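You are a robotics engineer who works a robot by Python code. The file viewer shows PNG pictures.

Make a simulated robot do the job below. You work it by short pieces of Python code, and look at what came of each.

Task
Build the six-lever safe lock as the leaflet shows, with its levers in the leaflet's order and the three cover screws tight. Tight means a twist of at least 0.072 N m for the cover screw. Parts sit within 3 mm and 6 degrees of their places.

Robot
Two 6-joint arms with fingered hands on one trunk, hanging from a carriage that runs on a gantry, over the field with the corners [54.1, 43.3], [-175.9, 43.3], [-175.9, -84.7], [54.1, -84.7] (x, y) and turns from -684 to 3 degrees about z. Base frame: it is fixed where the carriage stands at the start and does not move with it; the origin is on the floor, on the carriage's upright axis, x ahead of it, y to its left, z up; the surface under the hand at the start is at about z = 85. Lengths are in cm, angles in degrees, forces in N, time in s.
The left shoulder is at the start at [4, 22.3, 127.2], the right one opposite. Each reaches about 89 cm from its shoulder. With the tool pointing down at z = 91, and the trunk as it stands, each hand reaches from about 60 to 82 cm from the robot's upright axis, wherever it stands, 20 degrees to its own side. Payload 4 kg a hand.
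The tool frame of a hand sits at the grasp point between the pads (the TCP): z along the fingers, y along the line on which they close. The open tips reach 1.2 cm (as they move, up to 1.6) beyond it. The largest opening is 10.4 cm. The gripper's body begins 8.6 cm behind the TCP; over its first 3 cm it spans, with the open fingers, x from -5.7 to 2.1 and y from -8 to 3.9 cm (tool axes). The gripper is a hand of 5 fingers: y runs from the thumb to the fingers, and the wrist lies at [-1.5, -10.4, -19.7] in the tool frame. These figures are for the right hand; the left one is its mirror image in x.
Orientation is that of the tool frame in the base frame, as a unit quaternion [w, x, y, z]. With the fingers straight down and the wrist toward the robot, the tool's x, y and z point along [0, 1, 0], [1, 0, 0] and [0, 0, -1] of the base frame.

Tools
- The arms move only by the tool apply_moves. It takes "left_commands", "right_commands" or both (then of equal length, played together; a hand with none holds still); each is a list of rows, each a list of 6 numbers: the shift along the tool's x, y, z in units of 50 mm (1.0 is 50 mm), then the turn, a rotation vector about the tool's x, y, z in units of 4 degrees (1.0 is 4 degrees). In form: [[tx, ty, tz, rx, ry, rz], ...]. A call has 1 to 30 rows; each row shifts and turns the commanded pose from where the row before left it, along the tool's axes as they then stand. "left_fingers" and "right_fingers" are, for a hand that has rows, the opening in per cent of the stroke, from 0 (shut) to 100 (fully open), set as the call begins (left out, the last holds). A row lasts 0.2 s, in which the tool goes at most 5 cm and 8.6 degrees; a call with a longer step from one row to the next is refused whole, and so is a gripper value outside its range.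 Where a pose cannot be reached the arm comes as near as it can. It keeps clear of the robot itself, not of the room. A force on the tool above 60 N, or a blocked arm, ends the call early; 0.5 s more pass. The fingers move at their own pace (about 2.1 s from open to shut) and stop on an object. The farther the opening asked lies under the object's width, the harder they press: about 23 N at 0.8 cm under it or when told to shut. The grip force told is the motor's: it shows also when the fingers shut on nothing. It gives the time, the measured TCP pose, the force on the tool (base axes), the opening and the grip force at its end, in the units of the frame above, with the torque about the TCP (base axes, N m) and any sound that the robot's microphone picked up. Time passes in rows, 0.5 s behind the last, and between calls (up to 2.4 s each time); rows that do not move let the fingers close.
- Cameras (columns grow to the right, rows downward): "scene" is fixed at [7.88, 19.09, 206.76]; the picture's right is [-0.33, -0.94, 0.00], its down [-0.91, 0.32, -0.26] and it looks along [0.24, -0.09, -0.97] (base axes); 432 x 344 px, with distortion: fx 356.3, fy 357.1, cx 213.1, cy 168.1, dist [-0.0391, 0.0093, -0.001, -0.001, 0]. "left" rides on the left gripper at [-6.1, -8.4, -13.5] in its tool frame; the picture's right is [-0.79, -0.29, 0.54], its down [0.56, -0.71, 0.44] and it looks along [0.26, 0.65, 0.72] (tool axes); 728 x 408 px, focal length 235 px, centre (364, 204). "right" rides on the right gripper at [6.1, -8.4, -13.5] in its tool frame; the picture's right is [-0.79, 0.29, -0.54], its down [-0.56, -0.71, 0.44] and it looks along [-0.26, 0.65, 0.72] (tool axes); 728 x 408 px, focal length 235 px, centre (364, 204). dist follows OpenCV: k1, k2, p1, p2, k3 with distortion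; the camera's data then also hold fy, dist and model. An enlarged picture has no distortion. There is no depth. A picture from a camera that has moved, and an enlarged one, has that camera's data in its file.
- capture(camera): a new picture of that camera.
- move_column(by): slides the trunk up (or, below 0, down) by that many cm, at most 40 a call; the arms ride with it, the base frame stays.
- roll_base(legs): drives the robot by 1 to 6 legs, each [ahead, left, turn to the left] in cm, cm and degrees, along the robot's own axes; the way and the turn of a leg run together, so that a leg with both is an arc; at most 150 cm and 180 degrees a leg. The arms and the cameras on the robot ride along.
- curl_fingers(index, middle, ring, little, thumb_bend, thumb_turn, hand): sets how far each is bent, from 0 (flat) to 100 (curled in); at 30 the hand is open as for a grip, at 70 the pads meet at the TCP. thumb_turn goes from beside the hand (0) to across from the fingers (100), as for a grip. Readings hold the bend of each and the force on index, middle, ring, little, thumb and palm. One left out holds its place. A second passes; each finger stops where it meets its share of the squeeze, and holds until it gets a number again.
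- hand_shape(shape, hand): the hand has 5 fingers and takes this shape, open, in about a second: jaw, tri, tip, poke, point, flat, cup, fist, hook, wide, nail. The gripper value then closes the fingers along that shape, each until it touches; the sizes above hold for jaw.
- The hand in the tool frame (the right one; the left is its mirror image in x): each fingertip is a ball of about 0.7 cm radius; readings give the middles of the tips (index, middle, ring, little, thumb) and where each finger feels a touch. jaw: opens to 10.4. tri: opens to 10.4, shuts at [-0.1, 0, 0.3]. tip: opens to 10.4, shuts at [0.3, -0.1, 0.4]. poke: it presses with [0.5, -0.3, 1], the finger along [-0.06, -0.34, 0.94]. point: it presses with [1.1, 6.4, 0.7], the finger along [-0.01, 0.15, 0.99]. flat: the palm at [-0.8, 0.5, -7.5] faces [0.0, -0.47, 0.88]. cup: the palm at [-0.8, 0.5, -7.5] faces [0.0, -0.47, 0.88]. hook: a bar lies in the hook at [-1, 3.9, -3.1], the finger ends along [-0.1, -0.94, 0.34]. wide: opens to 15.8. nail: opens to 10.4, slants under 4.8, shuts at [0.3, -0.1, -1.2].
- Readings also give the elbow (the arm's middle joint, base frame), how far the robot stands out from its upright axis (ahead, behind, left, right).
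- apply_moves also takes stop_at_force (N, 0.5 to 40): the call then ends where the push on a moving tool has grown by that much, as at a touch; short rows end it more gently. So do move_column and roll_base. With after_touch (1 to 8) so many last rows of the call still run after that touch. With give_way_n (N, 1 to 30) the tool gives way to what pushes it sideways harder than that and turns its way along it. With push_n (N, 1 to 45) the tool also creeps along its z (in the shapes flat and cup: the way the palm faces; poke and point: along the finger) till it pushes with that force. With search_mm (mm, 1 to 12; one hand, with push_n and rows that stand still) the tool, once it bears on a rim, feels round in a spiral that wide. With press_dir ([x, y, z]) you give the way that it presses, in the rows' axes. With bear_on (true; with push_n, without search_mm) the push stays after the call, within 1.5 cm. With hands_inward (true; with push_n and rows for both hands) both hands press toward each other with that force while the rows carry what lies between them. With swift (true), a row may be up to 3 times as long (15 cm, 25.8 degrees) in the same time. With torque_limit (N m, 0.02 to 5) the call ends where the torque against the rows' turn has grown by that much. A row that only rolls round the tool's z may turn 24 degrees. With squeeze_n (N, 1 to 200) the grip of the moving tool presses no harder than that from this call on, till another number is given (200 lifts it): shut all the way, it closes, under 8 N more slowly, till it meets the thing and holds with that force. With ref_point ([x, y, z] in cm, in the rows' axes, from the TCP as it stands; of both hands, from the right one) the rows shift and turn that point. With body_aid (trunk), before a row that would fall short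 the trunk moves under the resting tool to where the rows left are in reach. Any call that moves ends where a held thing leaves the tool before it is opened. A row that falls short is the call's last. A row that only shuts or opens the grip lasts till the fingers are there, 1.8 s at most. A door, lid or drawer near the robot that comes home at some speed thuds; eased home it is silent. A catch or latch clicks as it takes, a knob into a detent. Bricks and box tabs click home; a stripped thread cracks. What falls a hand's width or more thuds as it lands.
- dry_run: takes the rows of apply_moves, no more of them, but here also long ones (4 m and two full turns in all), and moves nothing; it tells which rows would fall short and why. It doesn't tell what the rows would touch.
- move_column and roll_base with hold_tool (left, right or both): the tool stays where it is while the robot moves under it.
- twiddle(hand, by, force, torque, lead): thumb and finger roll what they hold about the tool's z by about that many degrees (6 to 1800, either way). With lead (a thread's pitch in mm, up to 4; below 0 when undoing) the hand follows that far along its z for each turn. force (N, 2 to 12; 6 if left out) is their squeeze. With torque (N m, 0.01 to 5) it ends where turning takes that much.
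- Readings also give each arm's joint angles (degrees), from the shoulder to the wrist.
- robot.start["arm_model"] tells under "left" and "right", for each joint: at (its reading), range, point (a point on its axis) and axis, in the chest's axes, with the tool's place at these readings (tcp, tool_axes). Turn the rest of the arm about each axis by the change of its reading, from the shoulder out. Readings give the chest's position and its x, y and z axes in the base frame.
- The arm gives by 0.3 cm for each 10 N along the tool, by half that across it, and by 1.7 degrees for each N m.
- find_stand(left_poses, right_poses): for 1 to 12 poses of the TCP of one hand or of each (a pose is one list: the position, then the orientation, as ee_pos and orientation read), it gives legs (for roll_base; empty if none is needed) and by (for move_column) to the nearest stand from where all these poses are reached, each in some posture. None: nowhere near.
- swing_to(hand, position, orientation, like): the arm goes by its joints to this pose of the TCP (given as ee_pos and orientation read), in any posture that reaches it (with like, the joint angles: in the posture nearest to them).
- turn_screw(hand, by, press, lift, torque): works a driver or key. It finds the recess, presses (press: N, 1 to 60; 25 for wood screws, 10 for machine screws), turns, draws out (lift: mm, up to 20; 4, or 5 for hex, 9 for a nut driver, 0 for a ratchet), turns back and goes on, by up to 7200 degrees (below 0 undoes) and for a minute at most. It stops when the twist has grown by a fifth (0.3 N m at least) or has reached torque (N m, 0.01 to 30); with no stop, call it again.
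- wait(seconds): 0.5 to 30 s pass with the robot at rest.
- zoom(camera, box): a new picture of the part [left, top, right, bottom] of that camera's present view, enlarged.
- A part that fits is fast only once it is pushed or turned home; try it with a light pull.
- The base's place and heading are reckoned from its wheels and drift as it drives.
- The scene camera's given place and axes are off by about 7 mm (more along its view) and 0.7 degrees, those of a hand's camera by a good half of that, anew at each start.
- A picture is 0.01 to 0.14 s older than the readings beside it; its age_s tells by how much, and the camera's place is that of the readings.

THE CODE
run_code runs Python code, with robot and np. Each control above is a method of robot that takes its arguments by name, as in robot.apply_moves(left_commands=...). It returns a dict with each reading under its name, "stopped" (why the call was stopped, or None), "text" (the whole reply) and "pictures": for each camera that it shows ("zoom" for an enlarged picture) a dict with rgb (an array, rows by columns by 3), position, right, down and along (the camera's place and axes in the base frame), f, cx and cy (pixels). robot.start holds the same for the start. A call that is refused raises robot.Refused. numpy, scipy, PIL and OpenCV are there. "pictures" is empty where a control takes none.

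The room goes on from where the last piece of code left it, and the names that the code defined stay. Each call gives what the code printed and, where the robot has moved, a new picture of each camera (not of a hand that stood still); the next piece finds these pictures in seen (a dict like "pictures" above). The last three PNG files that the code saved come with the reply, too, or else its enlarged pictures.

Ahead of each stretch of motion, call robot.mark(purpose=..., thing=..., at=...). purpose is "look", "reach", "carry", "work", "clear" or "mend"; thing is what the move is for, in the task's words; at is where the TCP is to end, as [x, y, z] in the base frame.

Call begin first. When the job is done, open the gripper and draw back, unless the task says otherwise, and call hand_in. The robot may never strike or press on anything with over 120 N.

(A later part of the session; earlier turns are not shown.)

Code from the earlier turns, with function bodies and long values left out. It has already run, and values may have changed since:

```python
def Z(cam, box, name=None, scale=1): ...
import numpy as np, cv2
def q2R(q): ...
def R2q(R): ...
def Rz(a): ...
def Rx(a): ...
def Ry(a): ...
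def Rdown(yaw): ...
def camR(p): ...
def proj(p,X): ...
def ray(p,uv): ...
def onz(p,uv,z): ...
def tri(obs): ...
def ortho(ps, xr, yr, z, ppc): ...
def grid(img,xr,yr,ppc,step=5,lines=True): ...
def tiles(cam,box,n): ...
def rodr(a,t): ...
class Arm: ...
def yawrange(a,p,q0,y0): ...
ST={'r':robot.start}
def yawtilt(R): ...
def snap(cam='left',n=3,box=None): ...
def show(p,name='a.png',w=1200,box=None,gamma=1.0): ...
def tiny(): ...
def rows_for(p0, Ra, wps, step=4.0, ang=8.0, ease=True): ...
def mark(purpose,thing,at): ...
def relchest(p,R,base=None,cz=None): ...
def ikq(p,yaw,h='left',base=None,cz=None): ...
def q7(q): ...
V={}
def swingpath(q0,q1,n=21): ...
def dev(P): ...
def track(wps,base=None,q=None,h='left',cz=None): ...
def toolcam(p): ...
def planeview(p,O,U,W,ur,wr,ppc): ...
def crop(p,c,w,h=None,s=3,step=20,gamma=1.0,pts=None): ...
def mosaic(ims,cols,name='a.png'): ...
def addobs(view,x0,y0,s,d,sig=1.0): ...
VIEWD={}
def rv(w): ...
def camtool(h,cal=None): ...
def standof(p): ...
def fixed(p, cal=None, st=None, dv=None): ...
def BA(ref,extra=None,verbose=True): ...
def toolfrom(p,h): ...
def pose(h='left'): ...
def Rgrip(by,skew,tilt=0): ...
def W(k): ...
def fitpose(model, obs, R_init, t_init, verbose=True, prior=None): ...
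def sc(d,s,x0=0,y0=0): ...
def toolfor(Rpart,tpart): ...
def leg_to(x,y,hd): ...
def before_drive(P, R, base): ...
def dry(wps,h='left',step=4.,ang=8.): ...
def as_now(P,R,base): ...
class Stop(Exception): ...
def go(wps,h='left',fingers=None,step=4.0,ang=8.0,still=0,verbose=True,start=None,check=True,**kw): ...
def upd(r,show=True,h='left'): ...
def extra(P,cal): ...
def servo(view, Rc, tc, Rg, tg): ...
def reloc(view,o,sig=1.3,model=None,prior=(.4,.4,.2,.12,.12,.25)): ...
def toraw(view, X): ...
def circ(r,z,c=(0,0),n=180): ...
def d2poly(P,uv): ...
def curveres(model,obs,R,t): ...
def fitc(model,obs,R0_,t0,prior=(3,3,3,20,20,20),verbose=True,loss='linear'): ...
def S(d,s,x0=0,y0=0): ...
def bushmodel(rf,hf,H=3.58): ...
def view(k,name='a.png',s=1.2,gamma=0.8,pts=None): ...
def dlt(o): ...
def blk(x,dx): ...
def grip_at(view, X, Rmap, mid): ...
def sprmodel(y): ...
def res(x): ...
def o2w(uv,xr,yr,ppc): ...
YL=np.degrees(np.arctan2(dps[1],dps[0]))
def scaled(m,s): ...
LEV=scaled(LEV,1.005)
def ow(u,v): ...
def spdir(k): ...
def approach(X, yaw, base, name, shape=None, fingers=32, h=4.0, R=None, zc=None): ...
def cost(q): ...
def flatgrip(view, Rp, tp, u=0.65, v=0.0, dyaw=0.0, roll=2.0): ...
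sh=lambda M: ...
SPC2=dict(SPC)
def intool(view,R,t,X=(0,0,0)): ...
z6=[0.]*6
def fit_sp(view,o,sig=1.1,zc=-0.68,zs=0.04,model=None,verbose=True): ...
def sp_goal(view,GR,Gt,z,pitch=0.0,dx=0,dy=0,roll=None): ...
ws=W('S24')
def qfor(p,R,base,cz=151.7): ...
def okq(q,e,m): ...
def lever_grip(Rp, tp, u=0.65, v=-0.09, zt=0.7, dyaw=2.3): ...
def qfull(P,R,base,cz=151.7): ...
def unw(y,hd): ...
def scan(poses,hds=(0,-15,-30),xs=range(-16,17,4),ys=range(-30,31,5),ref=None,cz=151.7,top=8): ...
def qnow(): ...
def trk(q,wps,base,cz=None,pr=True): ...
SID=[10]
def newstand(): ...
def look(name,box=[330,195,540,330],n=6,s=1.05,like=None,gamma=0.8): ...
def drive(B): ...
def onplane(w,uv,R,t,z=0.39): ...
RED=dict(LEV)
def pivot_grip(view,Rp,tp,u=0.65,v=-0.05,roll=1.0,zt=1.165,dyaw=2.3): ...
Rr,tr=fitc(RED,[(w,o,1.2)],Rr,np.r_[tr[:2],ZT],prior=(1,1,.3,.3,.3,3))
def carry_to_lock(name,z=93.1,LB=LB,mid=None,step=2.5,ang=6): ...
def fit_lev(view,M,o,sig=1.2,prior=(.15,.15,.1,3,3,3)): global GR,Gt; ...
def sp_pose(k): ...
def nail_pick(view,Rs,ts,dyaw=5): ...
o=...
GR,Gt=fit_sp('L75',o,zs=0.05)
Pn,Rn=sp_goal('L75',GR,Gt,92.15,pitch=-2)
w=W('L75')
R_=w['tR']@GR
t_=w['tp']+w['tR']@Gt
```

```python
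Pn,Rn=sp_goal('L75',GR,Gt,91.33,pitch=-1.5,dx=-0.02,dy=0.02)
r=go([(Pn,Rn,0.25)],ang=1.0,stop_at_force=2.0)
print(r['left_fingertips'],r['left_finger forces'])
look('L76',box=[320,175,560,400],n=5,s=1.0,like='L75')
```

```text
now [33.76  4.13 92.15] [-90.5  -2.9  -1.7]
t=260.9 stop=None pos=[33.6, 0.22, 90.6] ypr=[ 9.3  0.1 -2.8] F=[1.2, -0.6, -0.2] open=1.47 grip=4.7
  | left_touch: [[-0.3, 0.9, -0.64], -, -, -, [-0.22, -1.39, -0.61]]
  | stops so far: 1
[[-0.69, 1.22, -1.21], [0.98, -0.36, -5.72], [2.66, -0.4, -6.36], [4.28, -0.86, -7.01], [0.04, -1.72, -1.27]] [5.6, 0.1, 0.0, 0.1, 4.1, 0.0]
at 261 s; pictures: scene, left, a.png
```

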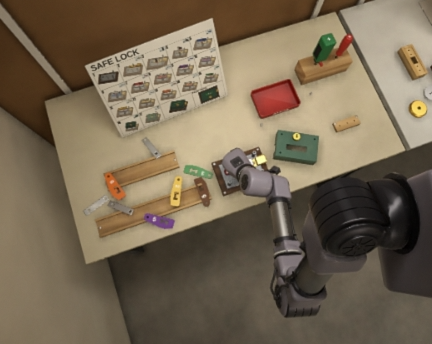

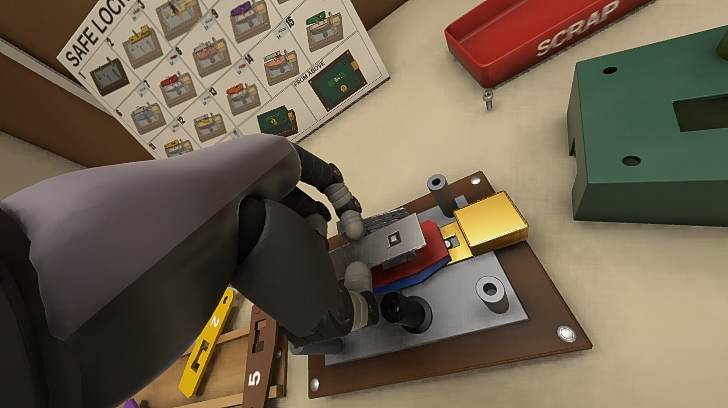

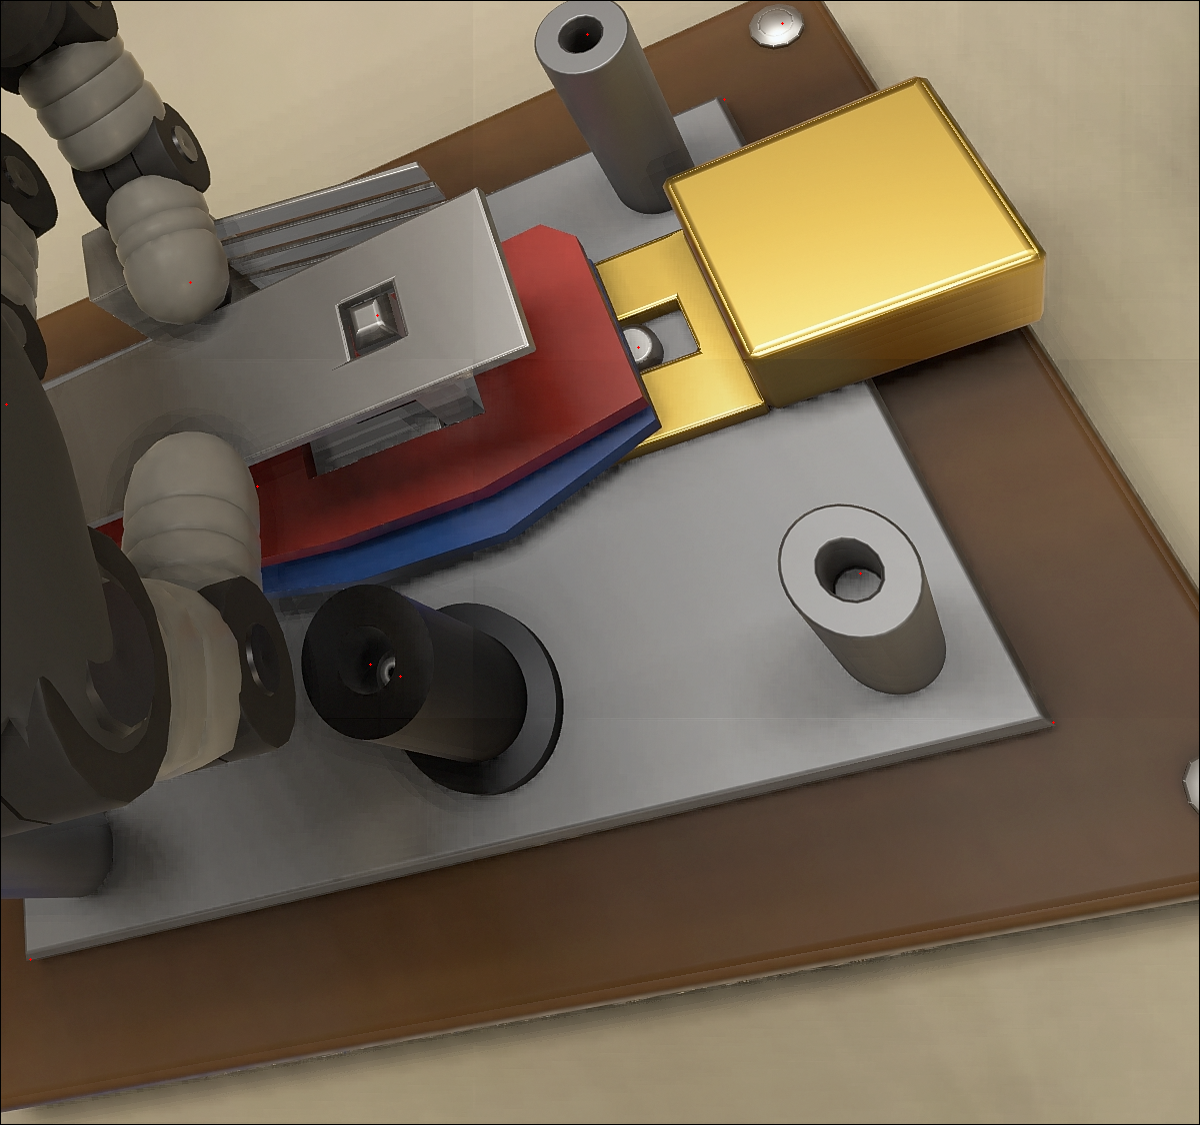

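```python
mark('clear','spacer',pose()[0]+[0,0,5])
r=upd(robot.apply_moves(left_commands=[z6]*2,left_fingers=22))
print(r['left_fingertips'],r['left_finger forces'])
look('L77',box=[320,175,560,400],n=5,s=1.0,like='L75')
```

```text
t=262.1 stop=None pos=[33.59, 0.2, 90.57] ypr=[ 9.3  0.2 -2.7] F=[0.41, -0.05, 0.22] open=2.39 grip=0.1
  | left_touch: [[-0.79, 2.1, -0.59], -, -, -, -]
  | stops so far: 1
[[-0.72, 1.68, -1.22], [0.98, -0.36, -5.72], [2.66, -0.4, -6.36], [4.28, -0.86, -7.01], [-0.05, -2.1, -1.33]] [0.9, 0.0, 0.0, 0.0, 0.1, 0.0]
at 262 s; pictures: scene, left, a.png
```

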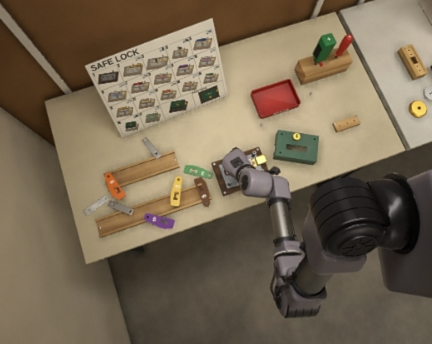

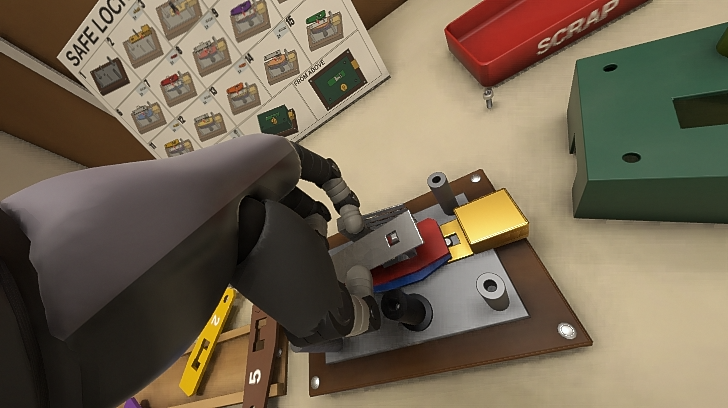

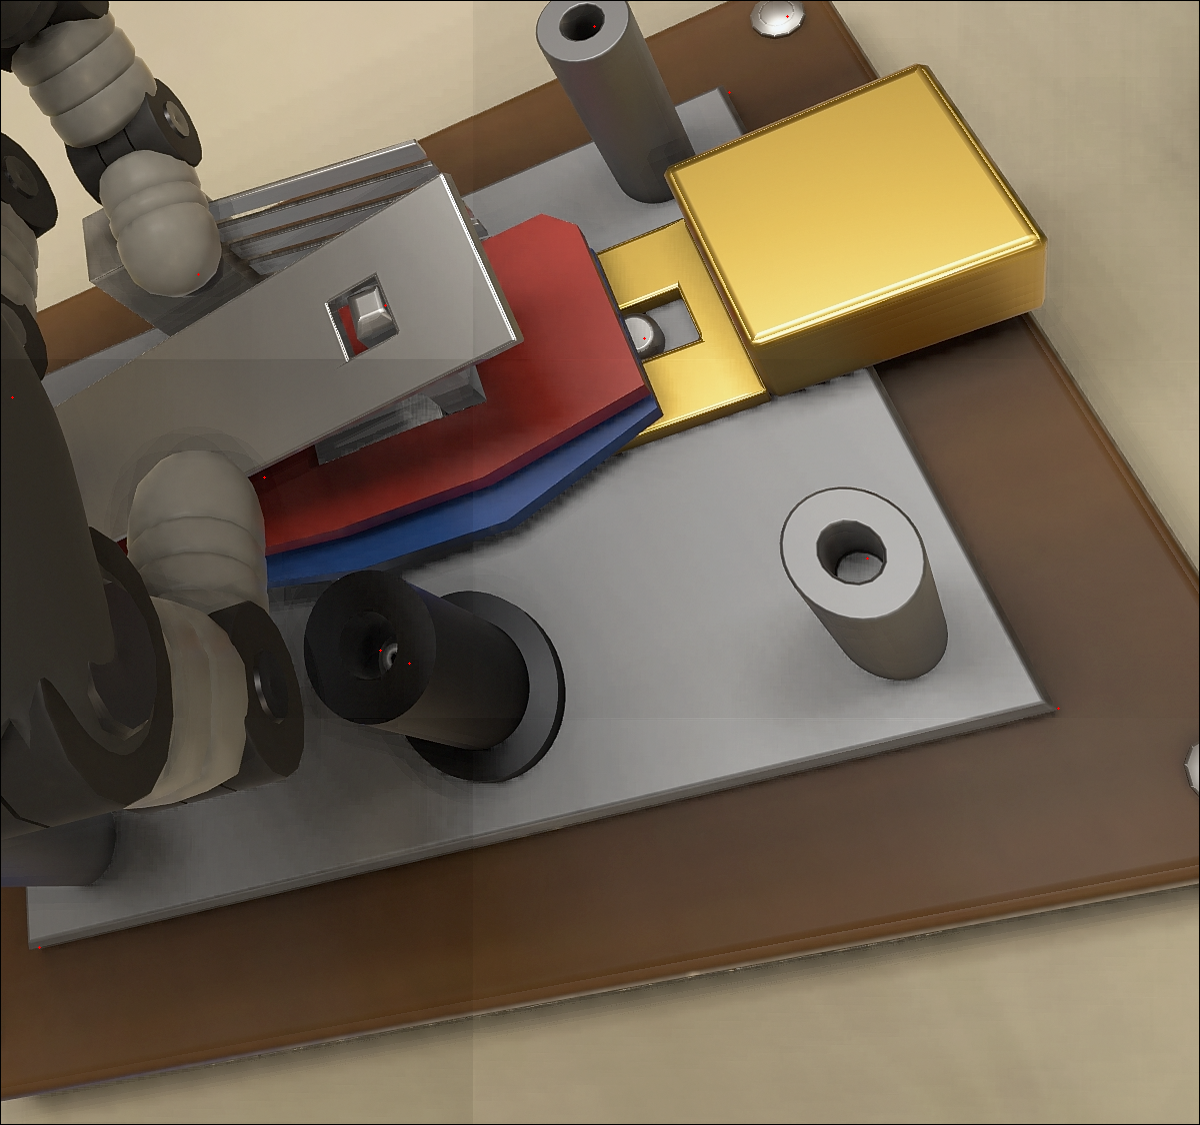

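```python
reloc('L77',dict(bushtop=(369,647),PF=(582,20),PN=(852,552),cNL=(30,944),wFR=(777,17),cFR=(719,89),cNR=(1047,704)))
o=dict(b=(444,174),d=(517,337),q1=(325,303),q2=(378,273),q3=(399,331),q4=(347,361),near=[(250,476),(430,382)],far=[(70,394),(300,258)])
w=W('L77'); R_,t_=fitc(SPC2,[(w,o,1.2)],Rz(YL)@Ry(-12),np.array([33.7,4.1,90.2]),prior=(.15,.2,2,15,15,1))
for u in (3.84,5.3,6.755,8.0): print(u,R_@[u,0,0.17]+t_)
print(onz(w,(370,301),91.78),w['tp'])
```

```text
reloc L77 [ 0.177 -0.005 -0.034  0.03  -0.059 -0.2  ] px [1.4 2.8 0.7 1.1 2.9 0.8 1.4]
t [33.702  4.2   90.094] ypr [-90.284 -12.271  13.258] rms 1.32 max 3.2 sd [0.05 0.04 0.09 0.77 0.97 0.37]
3.84 [33.644  0.483 91.071]
5.3 [33.637 -0.944 91.382]
6.755 [33.63  -2.365 91.691]
8.0 [33.624 -3.582 91.956]
[[33.748 -2.558 91.78 ]] [33.751  0.322 90.73 ]
at 262 s; pictures: none, as the robot has not moved
```

```python
Pp,Rp=grip_at('L77',[33.7,-3.35,90.75],Rdown(15),[0,0,0]); print(Pp)
mark('work','spacer',Pp)
p,R=pose()
r=go([(p+[0,0,0.8],R,0.8),(np.r_[Pp[0],-1.2,Pp[2]+1.45],Rdown(12),1.0),(Pp+[0,0,1.25],Rp,0.8)],fingers=3,ang=3)
r=go([(Pp+[0,0,0.6],Rp,0.35),(Pp,Rp,0.2)],stop_at_force=4)
print(r['left_fingertips'],r['left_finger forces'])
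look('L78',box=[290,175,530,400],n=5,s=1.0,like='L77')
```

```text
[33.536 -3.345 90.786]
t=264.0 stop=None pos=[33.59, -3.49, 92.01] ypr=[15.3 -0.   0.2] F=[-0.1, 0.3, 0.7] open=0.42 grip=0.0
  | stops so far: 1
t=265.3 stop=None pos=[33.48, -3.39, 90.69] ypr=[15.2  0.3 -0.4] F=[-0.2, -0.4, 0.7] open=0.42 grip=0.2
  | stops so far: 1
[[-0.73, 0.84, -1.13], [1.0, -0.37, -4.72], [2.57, -0.8, -5.63], [4.25, -1.01, -6.18], [-0.13, -0.88, -1.36]] [0.0, 0.0, 0.1, 0.0, 0.0, 0.0]
at 265 s; pictures: scene, left, a.png
```

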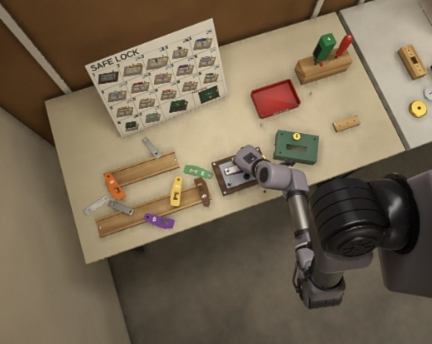

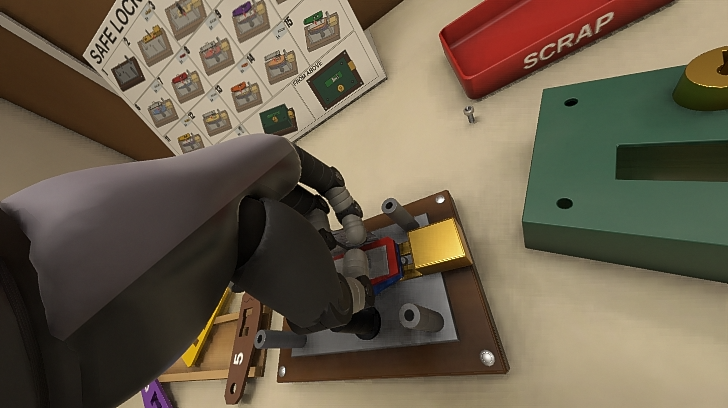

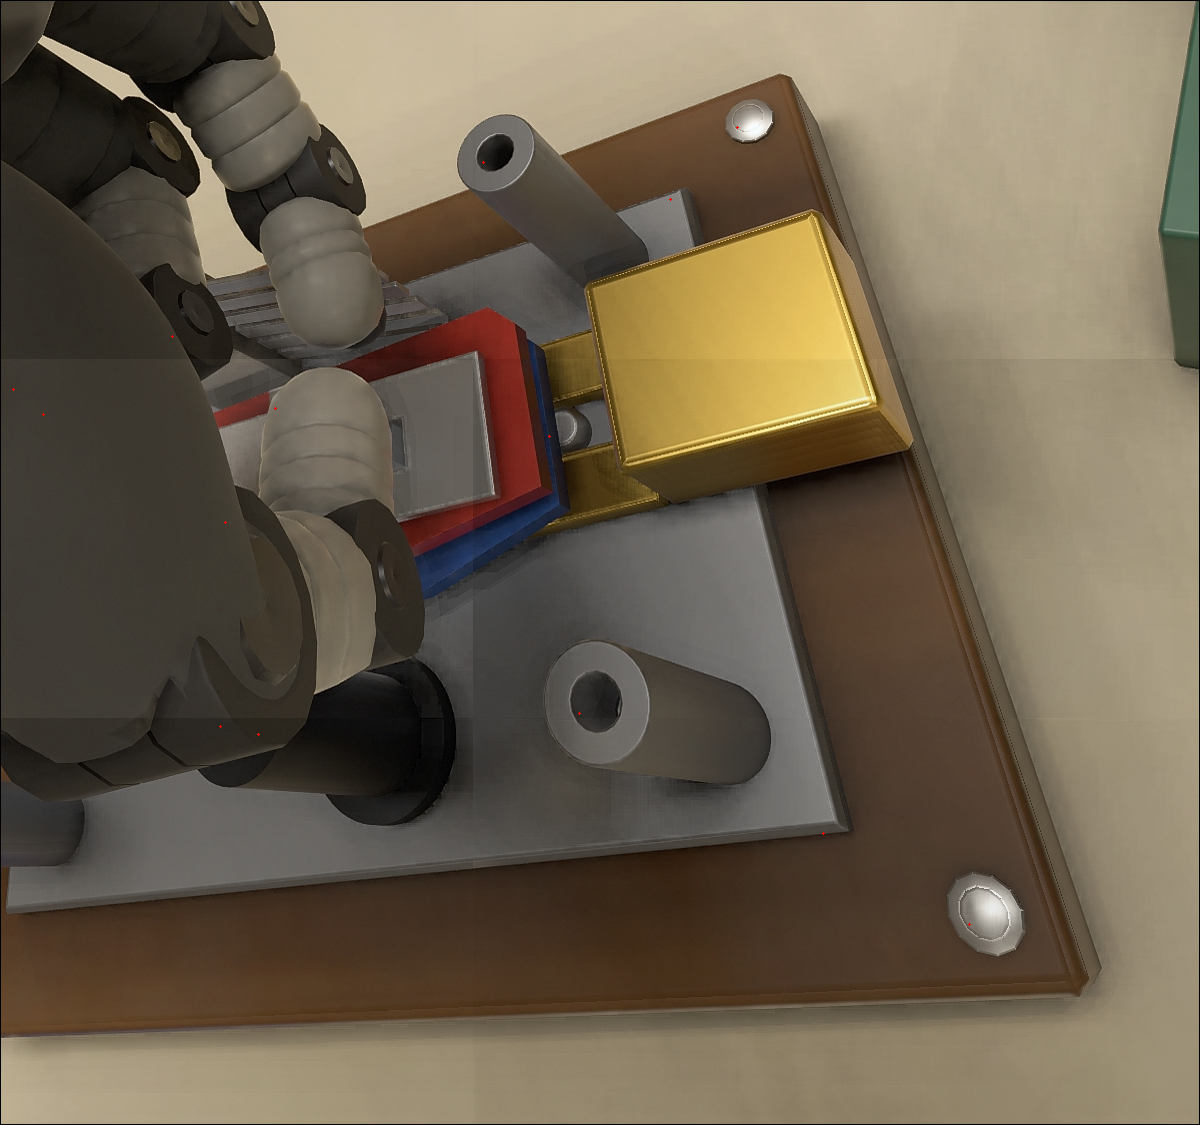

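```python
V['S26']=snap('scene',6,box=[205,140,277,197]); show(V['S26'],'b.png',w=900,gamma=0.8)
s_=1300/884
oP=S(dict(c=(665,762),p1=(641,790),p2=(632,769),p3=(640,740),p4=(659,728),t1=(894,784),t2=(903,797)),s_)
for R_i,z in ((Rz(-124)@Ry(10),87.0),):
    Rp,tp_=fitc(LEV,[(ws,oP,1.0)],R_i,np.array([28.6,35.0,z]),prior=(2,2,.3,4,4,10))
oY=S(dict(c=(937,434),p1=(909,420),p2=(925,405),p3=(953,406),p4=(968,422),t1=(943,657),t2=(932,668)),s_)
Ry_,ty_=fitc(LEV,[(ws,oY,1.0)],Rz(154),np.array([37.4,21.0,86.0]),prior=(2,2,.4,8,8,10))
# rails in the same picture
print(onz(ws,np.array([(700,778),(900,710),(700,635),(900,560),(800,600)])/s_,86.55))
V['L79']=snap('left',4,box=[100,260,330,408]); V['L79']['stand']=SID[0]; VIEWD['L79']=VIEWD['L77'].copy(); view('L79',s=1.2)
```

```text
t [28.346 34.91  86.918] ypr [-123.903   14.359   -0.667] rms 0.51 max 1.0 sd [0.06 0.04 0.29 2.48 3.62 0.89]
t [37.225 20.943 86.122] ypr [153.683   1.144   9.331] rms 0.68 max 1.3 sd [0.1  0.04 0.39 4.36 2.18 0.42]
[[27.414 33.84  86.55 ]
 [27.314 25.751 86.55 ]
 [32.735 32.189 86.55 ]
 [32.931 23.908 86.55 ]
 [32.739 28.092 86.55 ]]
at 265 s; pictures: b.png, a.png
```

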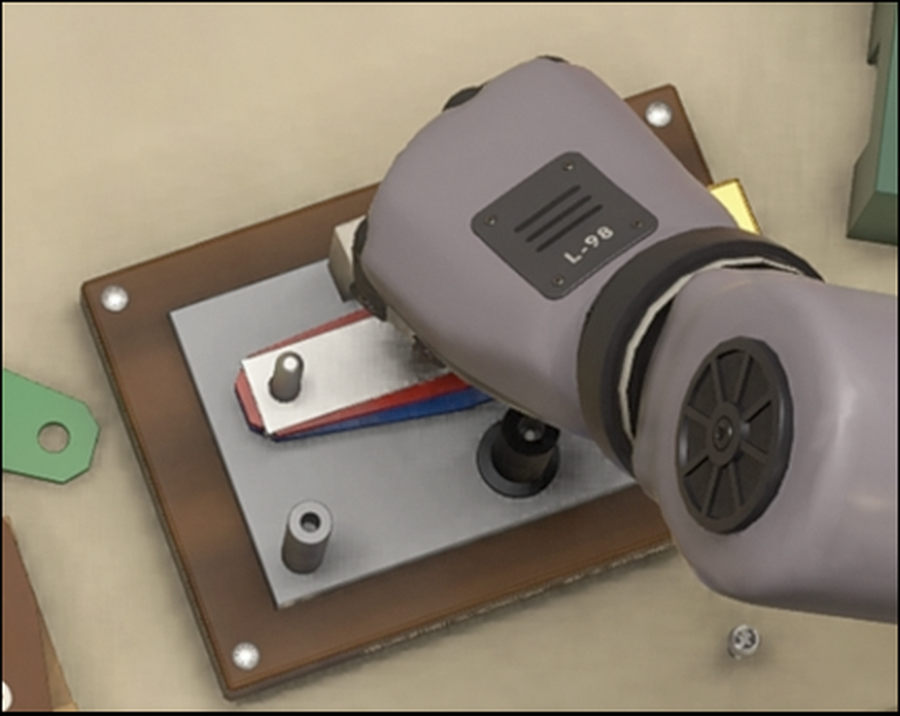

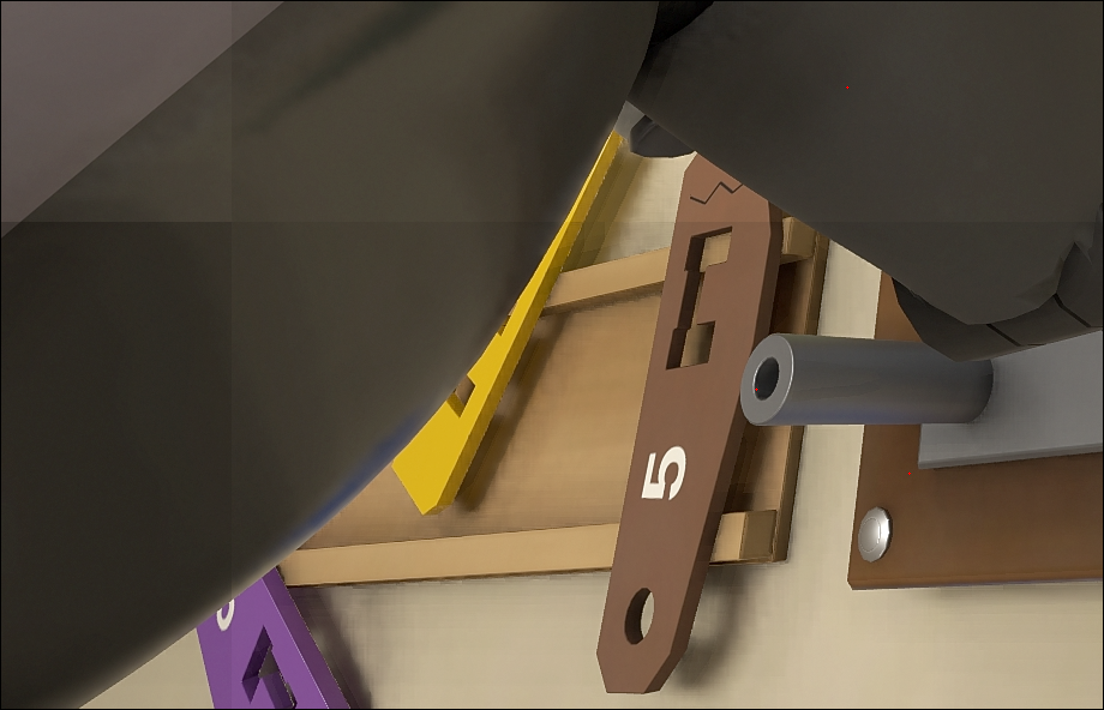

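```python
Rp=Rz(-124)@Ry(7.8)@Rx(11.5); tp_=np.array([28.35,34.9,86.9])
Pg,Rg=lever_grip(Rp,tp_,zt=1.15); B=(-5,3,-15)
b=ST['r']['robot x, y, heading']; p,R=pose()
wp=[(p+[0,0,2],R,1.5),(p+[0,3,4.6],Rdown(0),2.5)]
q=trk(qnow(),wp,b); q=trk(q,[(Pg+Rg@[0,0,-2.5],Rg),(Pg,Rg)],B)
mark('clear','spacer',wp[-1][0]); r=go(wp)
mark('reach','purple lever',Pg)
upd(robot.hand_shape(shape='tri',hand='left'),False)
drive(B)
r=go([(Pg+Rg@[0,0,-4.5],Rg,2.0),(Pg+Rg@[0,0,-2.2],Rg,1.0)],fingers=30,still=1,ang=6); print(r['left_fingertips'])
look('L80',box=[310,160,540,330],n=5,s=1.1,gamma=0.7)
```

```text
q [-32.   5. 114. -10. -47.  24.] margin 17 J2min -6 err 0.00 ymax 4 maxstep 10
q [-41.  26.  99.  49.  -9. -39.] margin 21 J2min 10 err 0.00 ymax 44 maxstep 23
t=266.6 stop=None pos=[33.48, -0.62, 95.35] ypr=[-0.1 -0.2  0.2] F=[0.6, 0.9, 0.2] open=0.42 grip=0.0
  | stops so far: 1
t=269.6 stop=None pos=[31.69, 25.84, 95.18] ypr=[ 0.1 -0.2 -0. ] F=[-0.2, 0.4, -0.5] open=10.18 grip=0.1
  | stops so far: 1
base [-5.26, 3.28, -15.0]
t=272.1 stop=None pos=[27.13, 34.33, 90.08] ypr=[-33.1 -11.5   7.5] F=[0.9, -0.4, 0.5] open=3.18 grip=0.1
  | stops so far: 1
[[-0.78, 2.29, 0.33], [0.93, 2.26, 0.34], [2.62, -0.69, -5.48], [4.25, -1.01, -6.18], [-0.02, -2.35, 0.34]]
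at 272 s; pictures: scene, right, left, a.png
```

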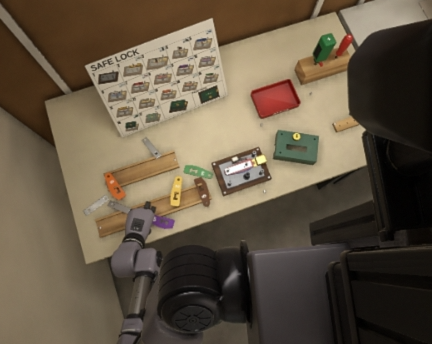

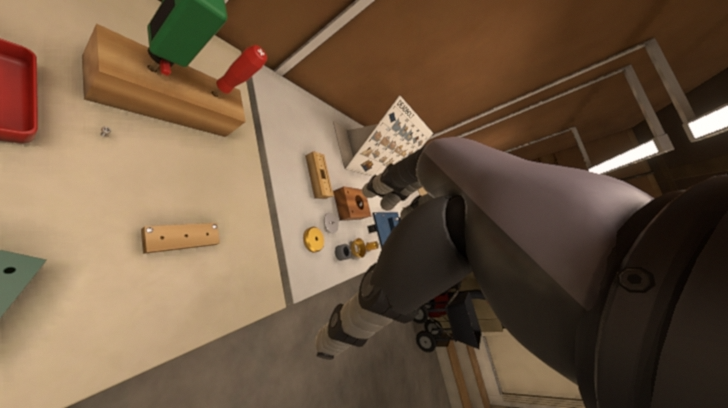

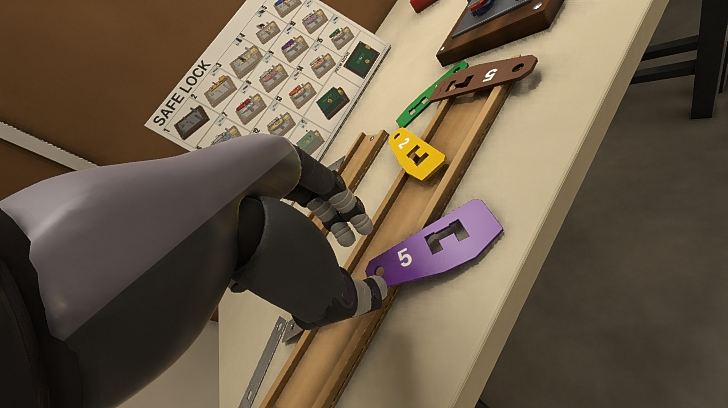

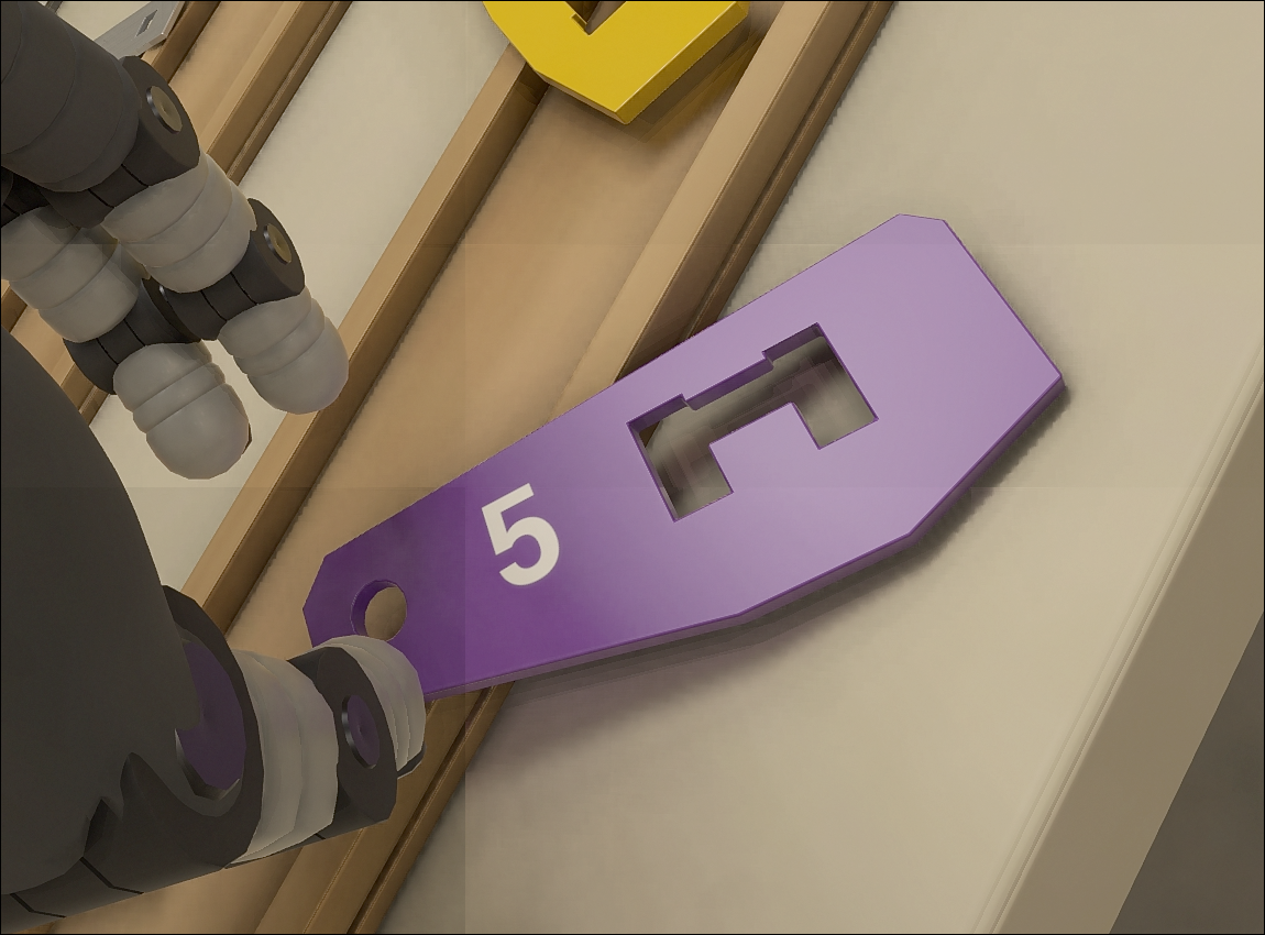

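```python
print(ST['r']['left_joint angles'])
PUR=dict(RED); 
o=S(dict(c=(379,611),p3=(303,609),p4=(324,557),t1=(900,214),t2=(944,220),t3=(1061,375),g2=(818,323),g1=(879,419),g3=(675,521),g4=(627,423)),1.1)
w=W('L80'); Rp,tp_=fitc(PUR,[(w,o,1.2)],Rp,tp_,prior=(2,2,1,6,6,10))
bb=onplane(w,np.array([(910,534),(738,612),(430,693)])/1.1,Rp,tp_); print(bb)
PUR['b2']=bb[0]; PUR['b1']=bb[1]
for X in [(9.19,-1.28,0),bb[0]*[1,1,0],(0.65,-1.4,0),(1.4,1.27,0),(-.35,1.2,0)]: print(np.round(X,2),(Rp@X+tp_).round(2))
for z in (86.45,): print('rib top outer',onz(w,np.array([(866,2),(632,350),(400,755),(312,934)])/1.1,z),'inner',onz(w,np.array([(785,2),(545,420),(240,934)])/1.1,z))
```

```text
[-44.6, 26.7, 0.0, 103.3, 38.4, -8.9, -27.8]
t [27.916 34.976 86.756] ypr [-124.797    8.165   12.159] rms 1.73 max 4.7 sd [0.02 0.01 0.02 0.48 0.75 0.24]
[[ 6.78 -2.18  0.39]
 [ 4.56 -2.14  0.39]
 [ 0.34 -1.36  0.39]]
[ 9.19 -1.28  0.  ] [21.72 28.25 85.18]
[ 6.78 -2.18  0.  ] [22.37 30.73 85.34]
[ 0.65 -1.4   0.  ] [26.45 35.26 86.37]
[1.4  1.27 0.  ] [28.12 33.1  86.82]
[-0.35  1.2   0.  ] [29.06 34.56 87.06]
rib top outer [[26.054 23.829 86.45 ]
 [26.709 29.93  86.45 ]
 [26.798 36.461 86.45 ]
 [26.612 39.024 86.45 ]] inner [[27.438 23.885 86.45 ]
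 [27.512 31.374 86.45 ]
 [27.759 39.817 86.45 ]]
at 272 s; pictures: none, as the robot has not moved
```

```python
Pg,Rg=pivot_grip('L80',Rp,tp_,u=0.72,v=-0.07,roll=0.5,zt=1.12); print(Pg,yawtilt(Rg))
r=go([(Pg+Rg@[0,0,-0.8],Rg,0.7),(Pg,Rg,0.3)],stop_at_force=2.5); print(r['left_fingertips'],r['left_joint angles'])
look('L81',box=[310,160,540,330],n=5,s=1.1,gamma=0.7)
```

```text
[27.179 34.433 87.725] [-34.15  -11.863   7.843]
t=273.6 stop=None pos=[27.19, 34.26, 87.77] ypr=[-34.3 -12.    7.6] F=[-0.3, 0.3, 0.5] open=3.18 grip=0.1
  | stops so far: 1
[[-0.78, 2.29, 0.33], [0.93, 2.26, 0.34], [2.62, -0.69, -5.48], [4.25, -1.01, -6.18], [-0.02, -2.35, 0.34]] [-41.7, 26.6, 0.0, 99.8, 53.9, -9.0, -43.9]
at 274 s; pictures: scene, left, a.png
```

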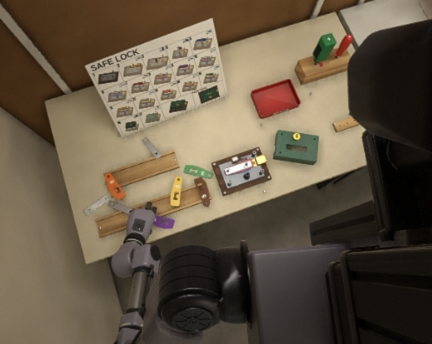

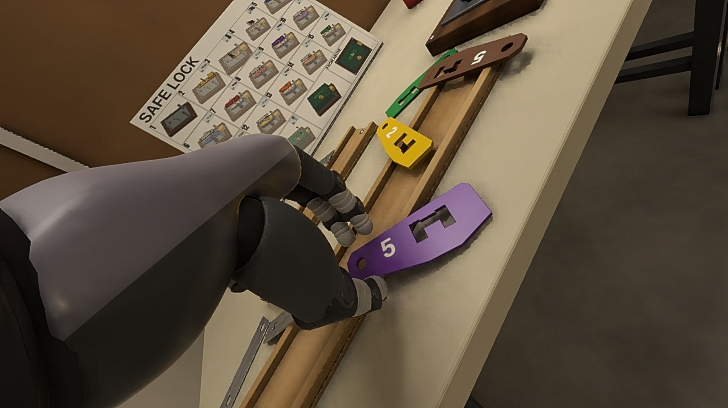

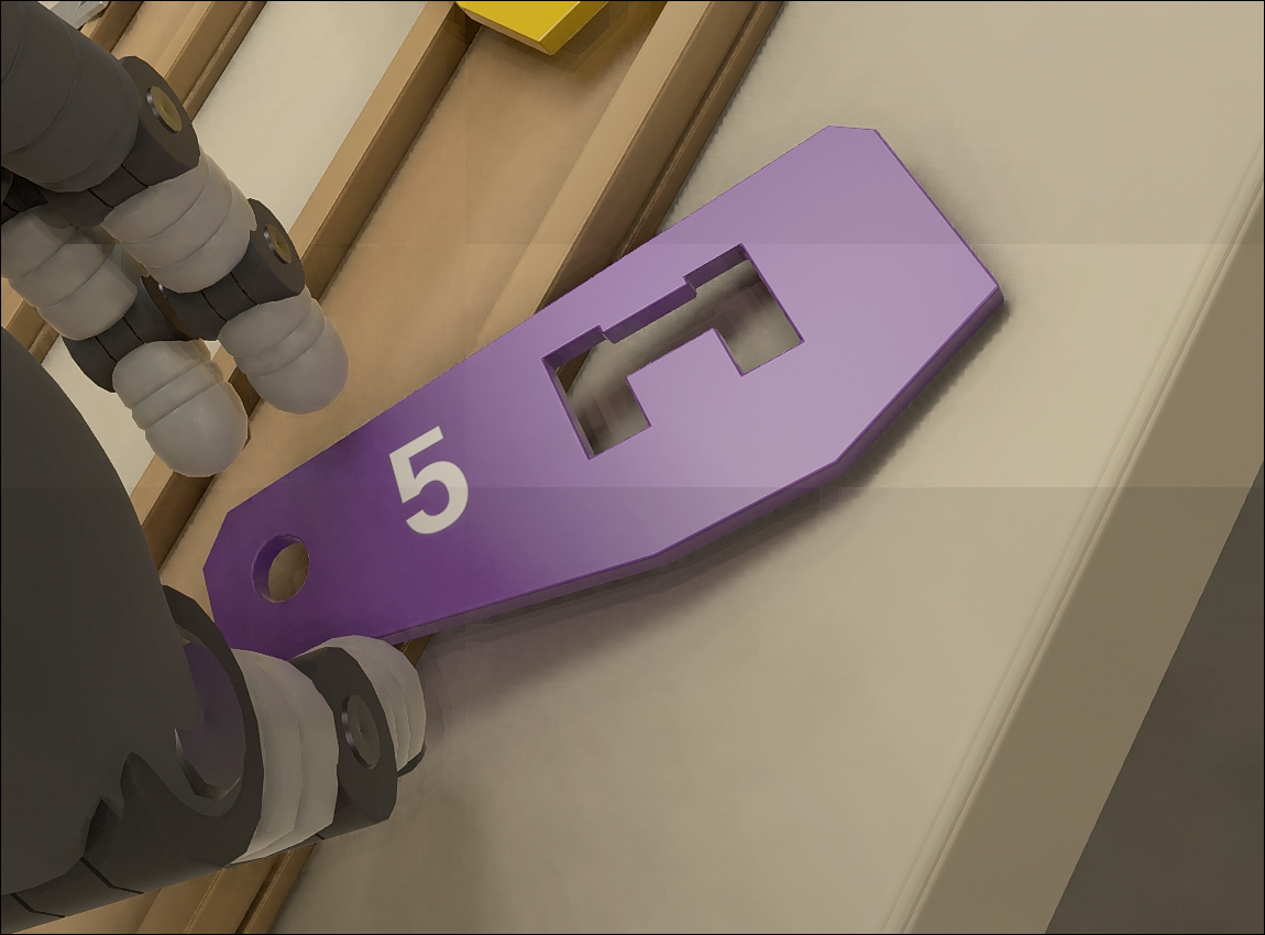

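```python
o65=S(dict(c=(330,520),p3=(249,521),p4=(271,461),t1=(887,69),t2=(935,73),t3=(1062,238),g2=(797,192),g1=(860,292),g3=(646,408),g4=(597,309)),1.1)
Ra,ta=fitc(RED,[(W('L65'),o65,1.2)],Rr,tr,prior=(2,2,1,6,6,10))
o81=S(dict(c=(281,568),p3=(203,569),p4=(226,512),t1=(829,126),t2=(876,130),t3=(999,286),g2=(742,243),g1=(804,341),g3=(589,460),g4=(541,358)),1.1)
Rp,tp_=fitc(PUR,[(W('L81'),o81,1.2)],Rp,tp_,prior=(2,2,1,6,6,10))
for v,R_,t_ in (('L65',Ra,ta),('L81',Rp,tp_)):
    print(v,[intool(v,R_,t_,X)[0].round(2).tolist() for X in [(0,0,0),(.7,-1.35,0),(1.45,1.27,0),(-.3,1.2,0)]])
for k in ('g1','g2','g3','g4','t3'): print(k,onplane(W('L81'),o81[k][None],Rp,tp_),onplane(W('L65'),o65[k][None],Ra,ta))
```

```text
t [51.079 43.795 85.356] ypr [-99.59    0.635   1.544] rms 1.22 max 2.6 sd [0.01 0.01 0.02 0.29 0.7  0.16]
t [27.957 34.87  86.696] ypr [-124.924    7.983   12.074] rms 1.89 max 4.4 sd [0.02 0.01 0.02 0.38 0.59 0.21]
L65 [[0.72, -0.09, 0.96], [0.08, -1.46, 1.03], [-0.77, 1.12, 0.92], [0.98, 1.12, 0.91]]
L81 [[0.72, 0.06, 1.19], [0.07, -1.31, 1.2], [-0.78, 1.28, 1.19], [0.97, 1.27, 1.19]]
g1 [[ 7.18 -0.76  0.39]] [[ 7.14 -0.75  0.39]]
g2 [[7.19 0.75 0.39]] [[7.16 0.73 0.39]]
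g3 [[ 4.36 -0.77  0.39]] [[ 4.39 -0.74  0.39]]
g4 [[4.37 0.77 0.39]] [[4.39 0.72 0.39]]
t3 [[ 9.16 -1.29  0.39]] [[ 9.15 -1.3   0.39]]
at 274 s; pictures: none, as the robot has not moved
```

```python
for M in (RED,PUR): M.update(g1=np.array([7.17,-.76,.39]),g2=np.array([7.18,.74,.39]),g3=np.array([4.37,-.76,.39]),g4=np.array([4.38,.75,.39]),t3=np.array([9.17,-1.29,.39]))
p,R=pose()
r=go([(p+R@[0,0.1,0.2],R,0.15)],stop_at_force=2.5)
r=upd(robot.apply_moves(left_commands=[z6]*4,left_fingers=0,squeeze_n=7)); print(r['left_fingertips'],r['left_finger forces'])
look('L82',box=[310,160,540,330],n=5,s=1.1,gamma=0.7)
```

```text
t=274.3 stop=None pos=[27.38, 34.27, 87.46] ypr=[-34.3 -12.    7.6] F=[0.9, -0.4, -0.2] open=3.18 grip=0.0
  | stops so far: 1
t=276.0 stop=None pos=[27.37, 34.28, 87.44] ypr=[-34.3 -12.    7.6] F=[0.02, 0.19, 1.21] open=1.54 grip=5.1
  | left_touch: [[-0.99, 1.28, 1.24], -, -, -, [-0.08, -1.34, 0.79]]
  | stops so far: 1
[[-0.69, 1.23, 0.4], [0.96, 0.99, 0.18], [2.67, -0.6, -6.12], [4.17, -0.98, -6.64], [0.16, -1.75, 0.19]] [3.6, 0.0, 0.0, 0.1, 3.9, 0.0]
at 276 s; pictures: scene, left, a.png
```

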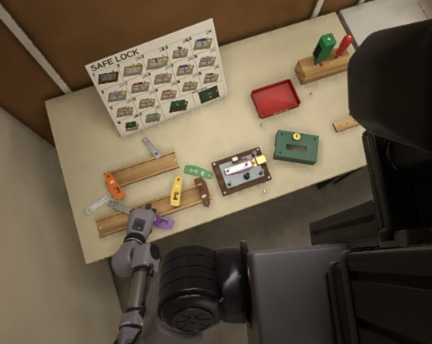

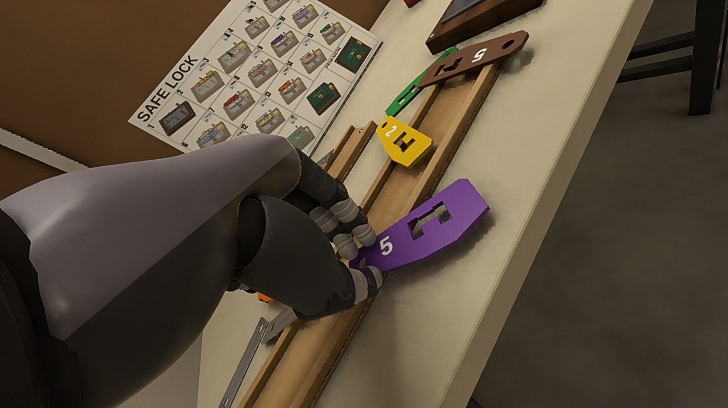

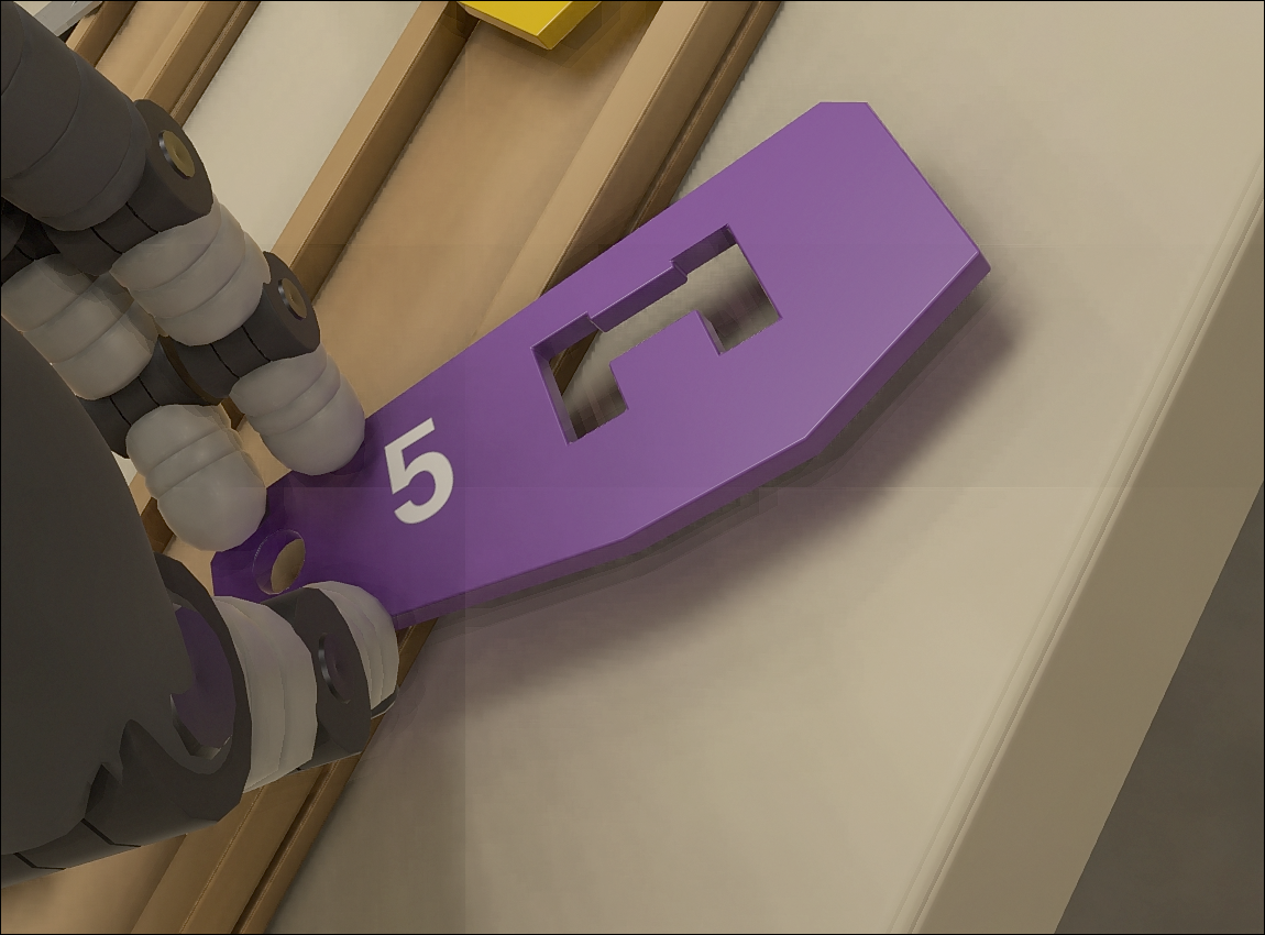

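```python
o82=S(dict(c=(280,562),p3=(211,565),t1=(821,102),t2=(866,103),t3=(978,251),g2=(729,224),g1=(782,318),g3=(569,443),g4=(531,347),b2=(808,437)),1.1)
R_,t_=fitc(PUR,[(W('L82'),o82,1.2)],Rp,tp_,prior=(2,2,1,16,16,10))
print([intool('L82',R_,t_,X)[0].round(2).tolist() for X in [(0,0,0),(.7,-1.35,0),(1.45,1.27,0),(-.3,1.2,0)]])
for X in [(9.19,-1.28,0),(9,1.5,0),(0.65,-1.4,0),(1.4,1.27,0),(-.35,1.2,0)]: print(np.round(X,2),(R_@X+t_).round(2))
```

```text
t [28.116 34.746 86.427] ypr [-126.852    2.921    4.081] rms 0.76 max 1.5 sd [0.02 0.01 0.02 0.26 0.38 0.17]
[[0.68, 0.12, 1.21], [0.08, -1.26, 0.97], [-0.85, 1.29, 1.25], [0.9, 1.32, 1.4]]
[ 9.19 -1.28  0.  ] [21.59 28.17 85.87]
[9.  1.5 0. ] [23.92 26.65 86.07]
[ 0.65 -1.4   0.  ] [26.61 35.07 86.29]
[1.4  1.27 0.  ] [28.29 32.86 86.45]
[-0.35  1.2   0.  ] [29.28 34.3  86.53]
at 276 s; pictures: none, as the robot has not moved
```

```python
Gt,GR=intool('L82',R_,t_)
w=W('L81'); print('table edge',onz(w,np.array([(1264,165),(905,934)])/1.1,85.2))
def tf(yaw,t,pitch=0,roll=0):
    R=Rz(yaw)@Ry(pitch)@Rx(roll)@GR.T; P=np.array(t)-R@Gt; return grip_at('L82',P,R,[0,0,0])
wps=[tf(-124,[27.8,34.75,86.65],2,3)+(0.25,),tf(-92,[23.35,35.0,86.65])+(0.8,),tf(-92,[23.3,35.0,85.75])+(0.45,)]
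q=trk(qnow(),wps,ST['r']['robot x, y, heading']); print(yawtilt(wps[-1][1]))
mark('carry','purple lever',wps[-1][0])
r=go(wps,ang=5); print(r['left_fingertips'],r['left_finger forces'])
look('L83',box=[310,160,540,330],n=5,s=1.1,gamma=0.7)
```

```text
table edge [[19.972 26.207 85.2  ]
 [19.926 34.402 85.2  ]]
q [-43.  17.  85. -77. -14. 102.] margin 22 J2min 16 err 0.80 ymax 42 maxstep 72
[ 1.164 -7.933  4.86 ]
Traceback (most recent call last):
  File "code183", line 8, in <module>
    r=go(wps,ang=5); print(r['left_fingertips'],r['left_finger forces'])
Stop: left hand would fall short: row 5, 6, 7, 8, 9 (row 5: the arm can't take that pose from this posture; short by 0.4 cm and 4.0 degrees; another posture of the arm reaches the last pose; with body_aid the robot looks for a place from which the rows are in reach)
left fingertips at the last pose, as now bent (base frame): [[24.4, 33.5, 86.7], [24.0, 35.2, 87.0], [21.5, 36.2, 93.2], [21.0, 37.7, 93.7], [21.4, 34.2, 86.6]]
at 276 s; pictures: scene
```

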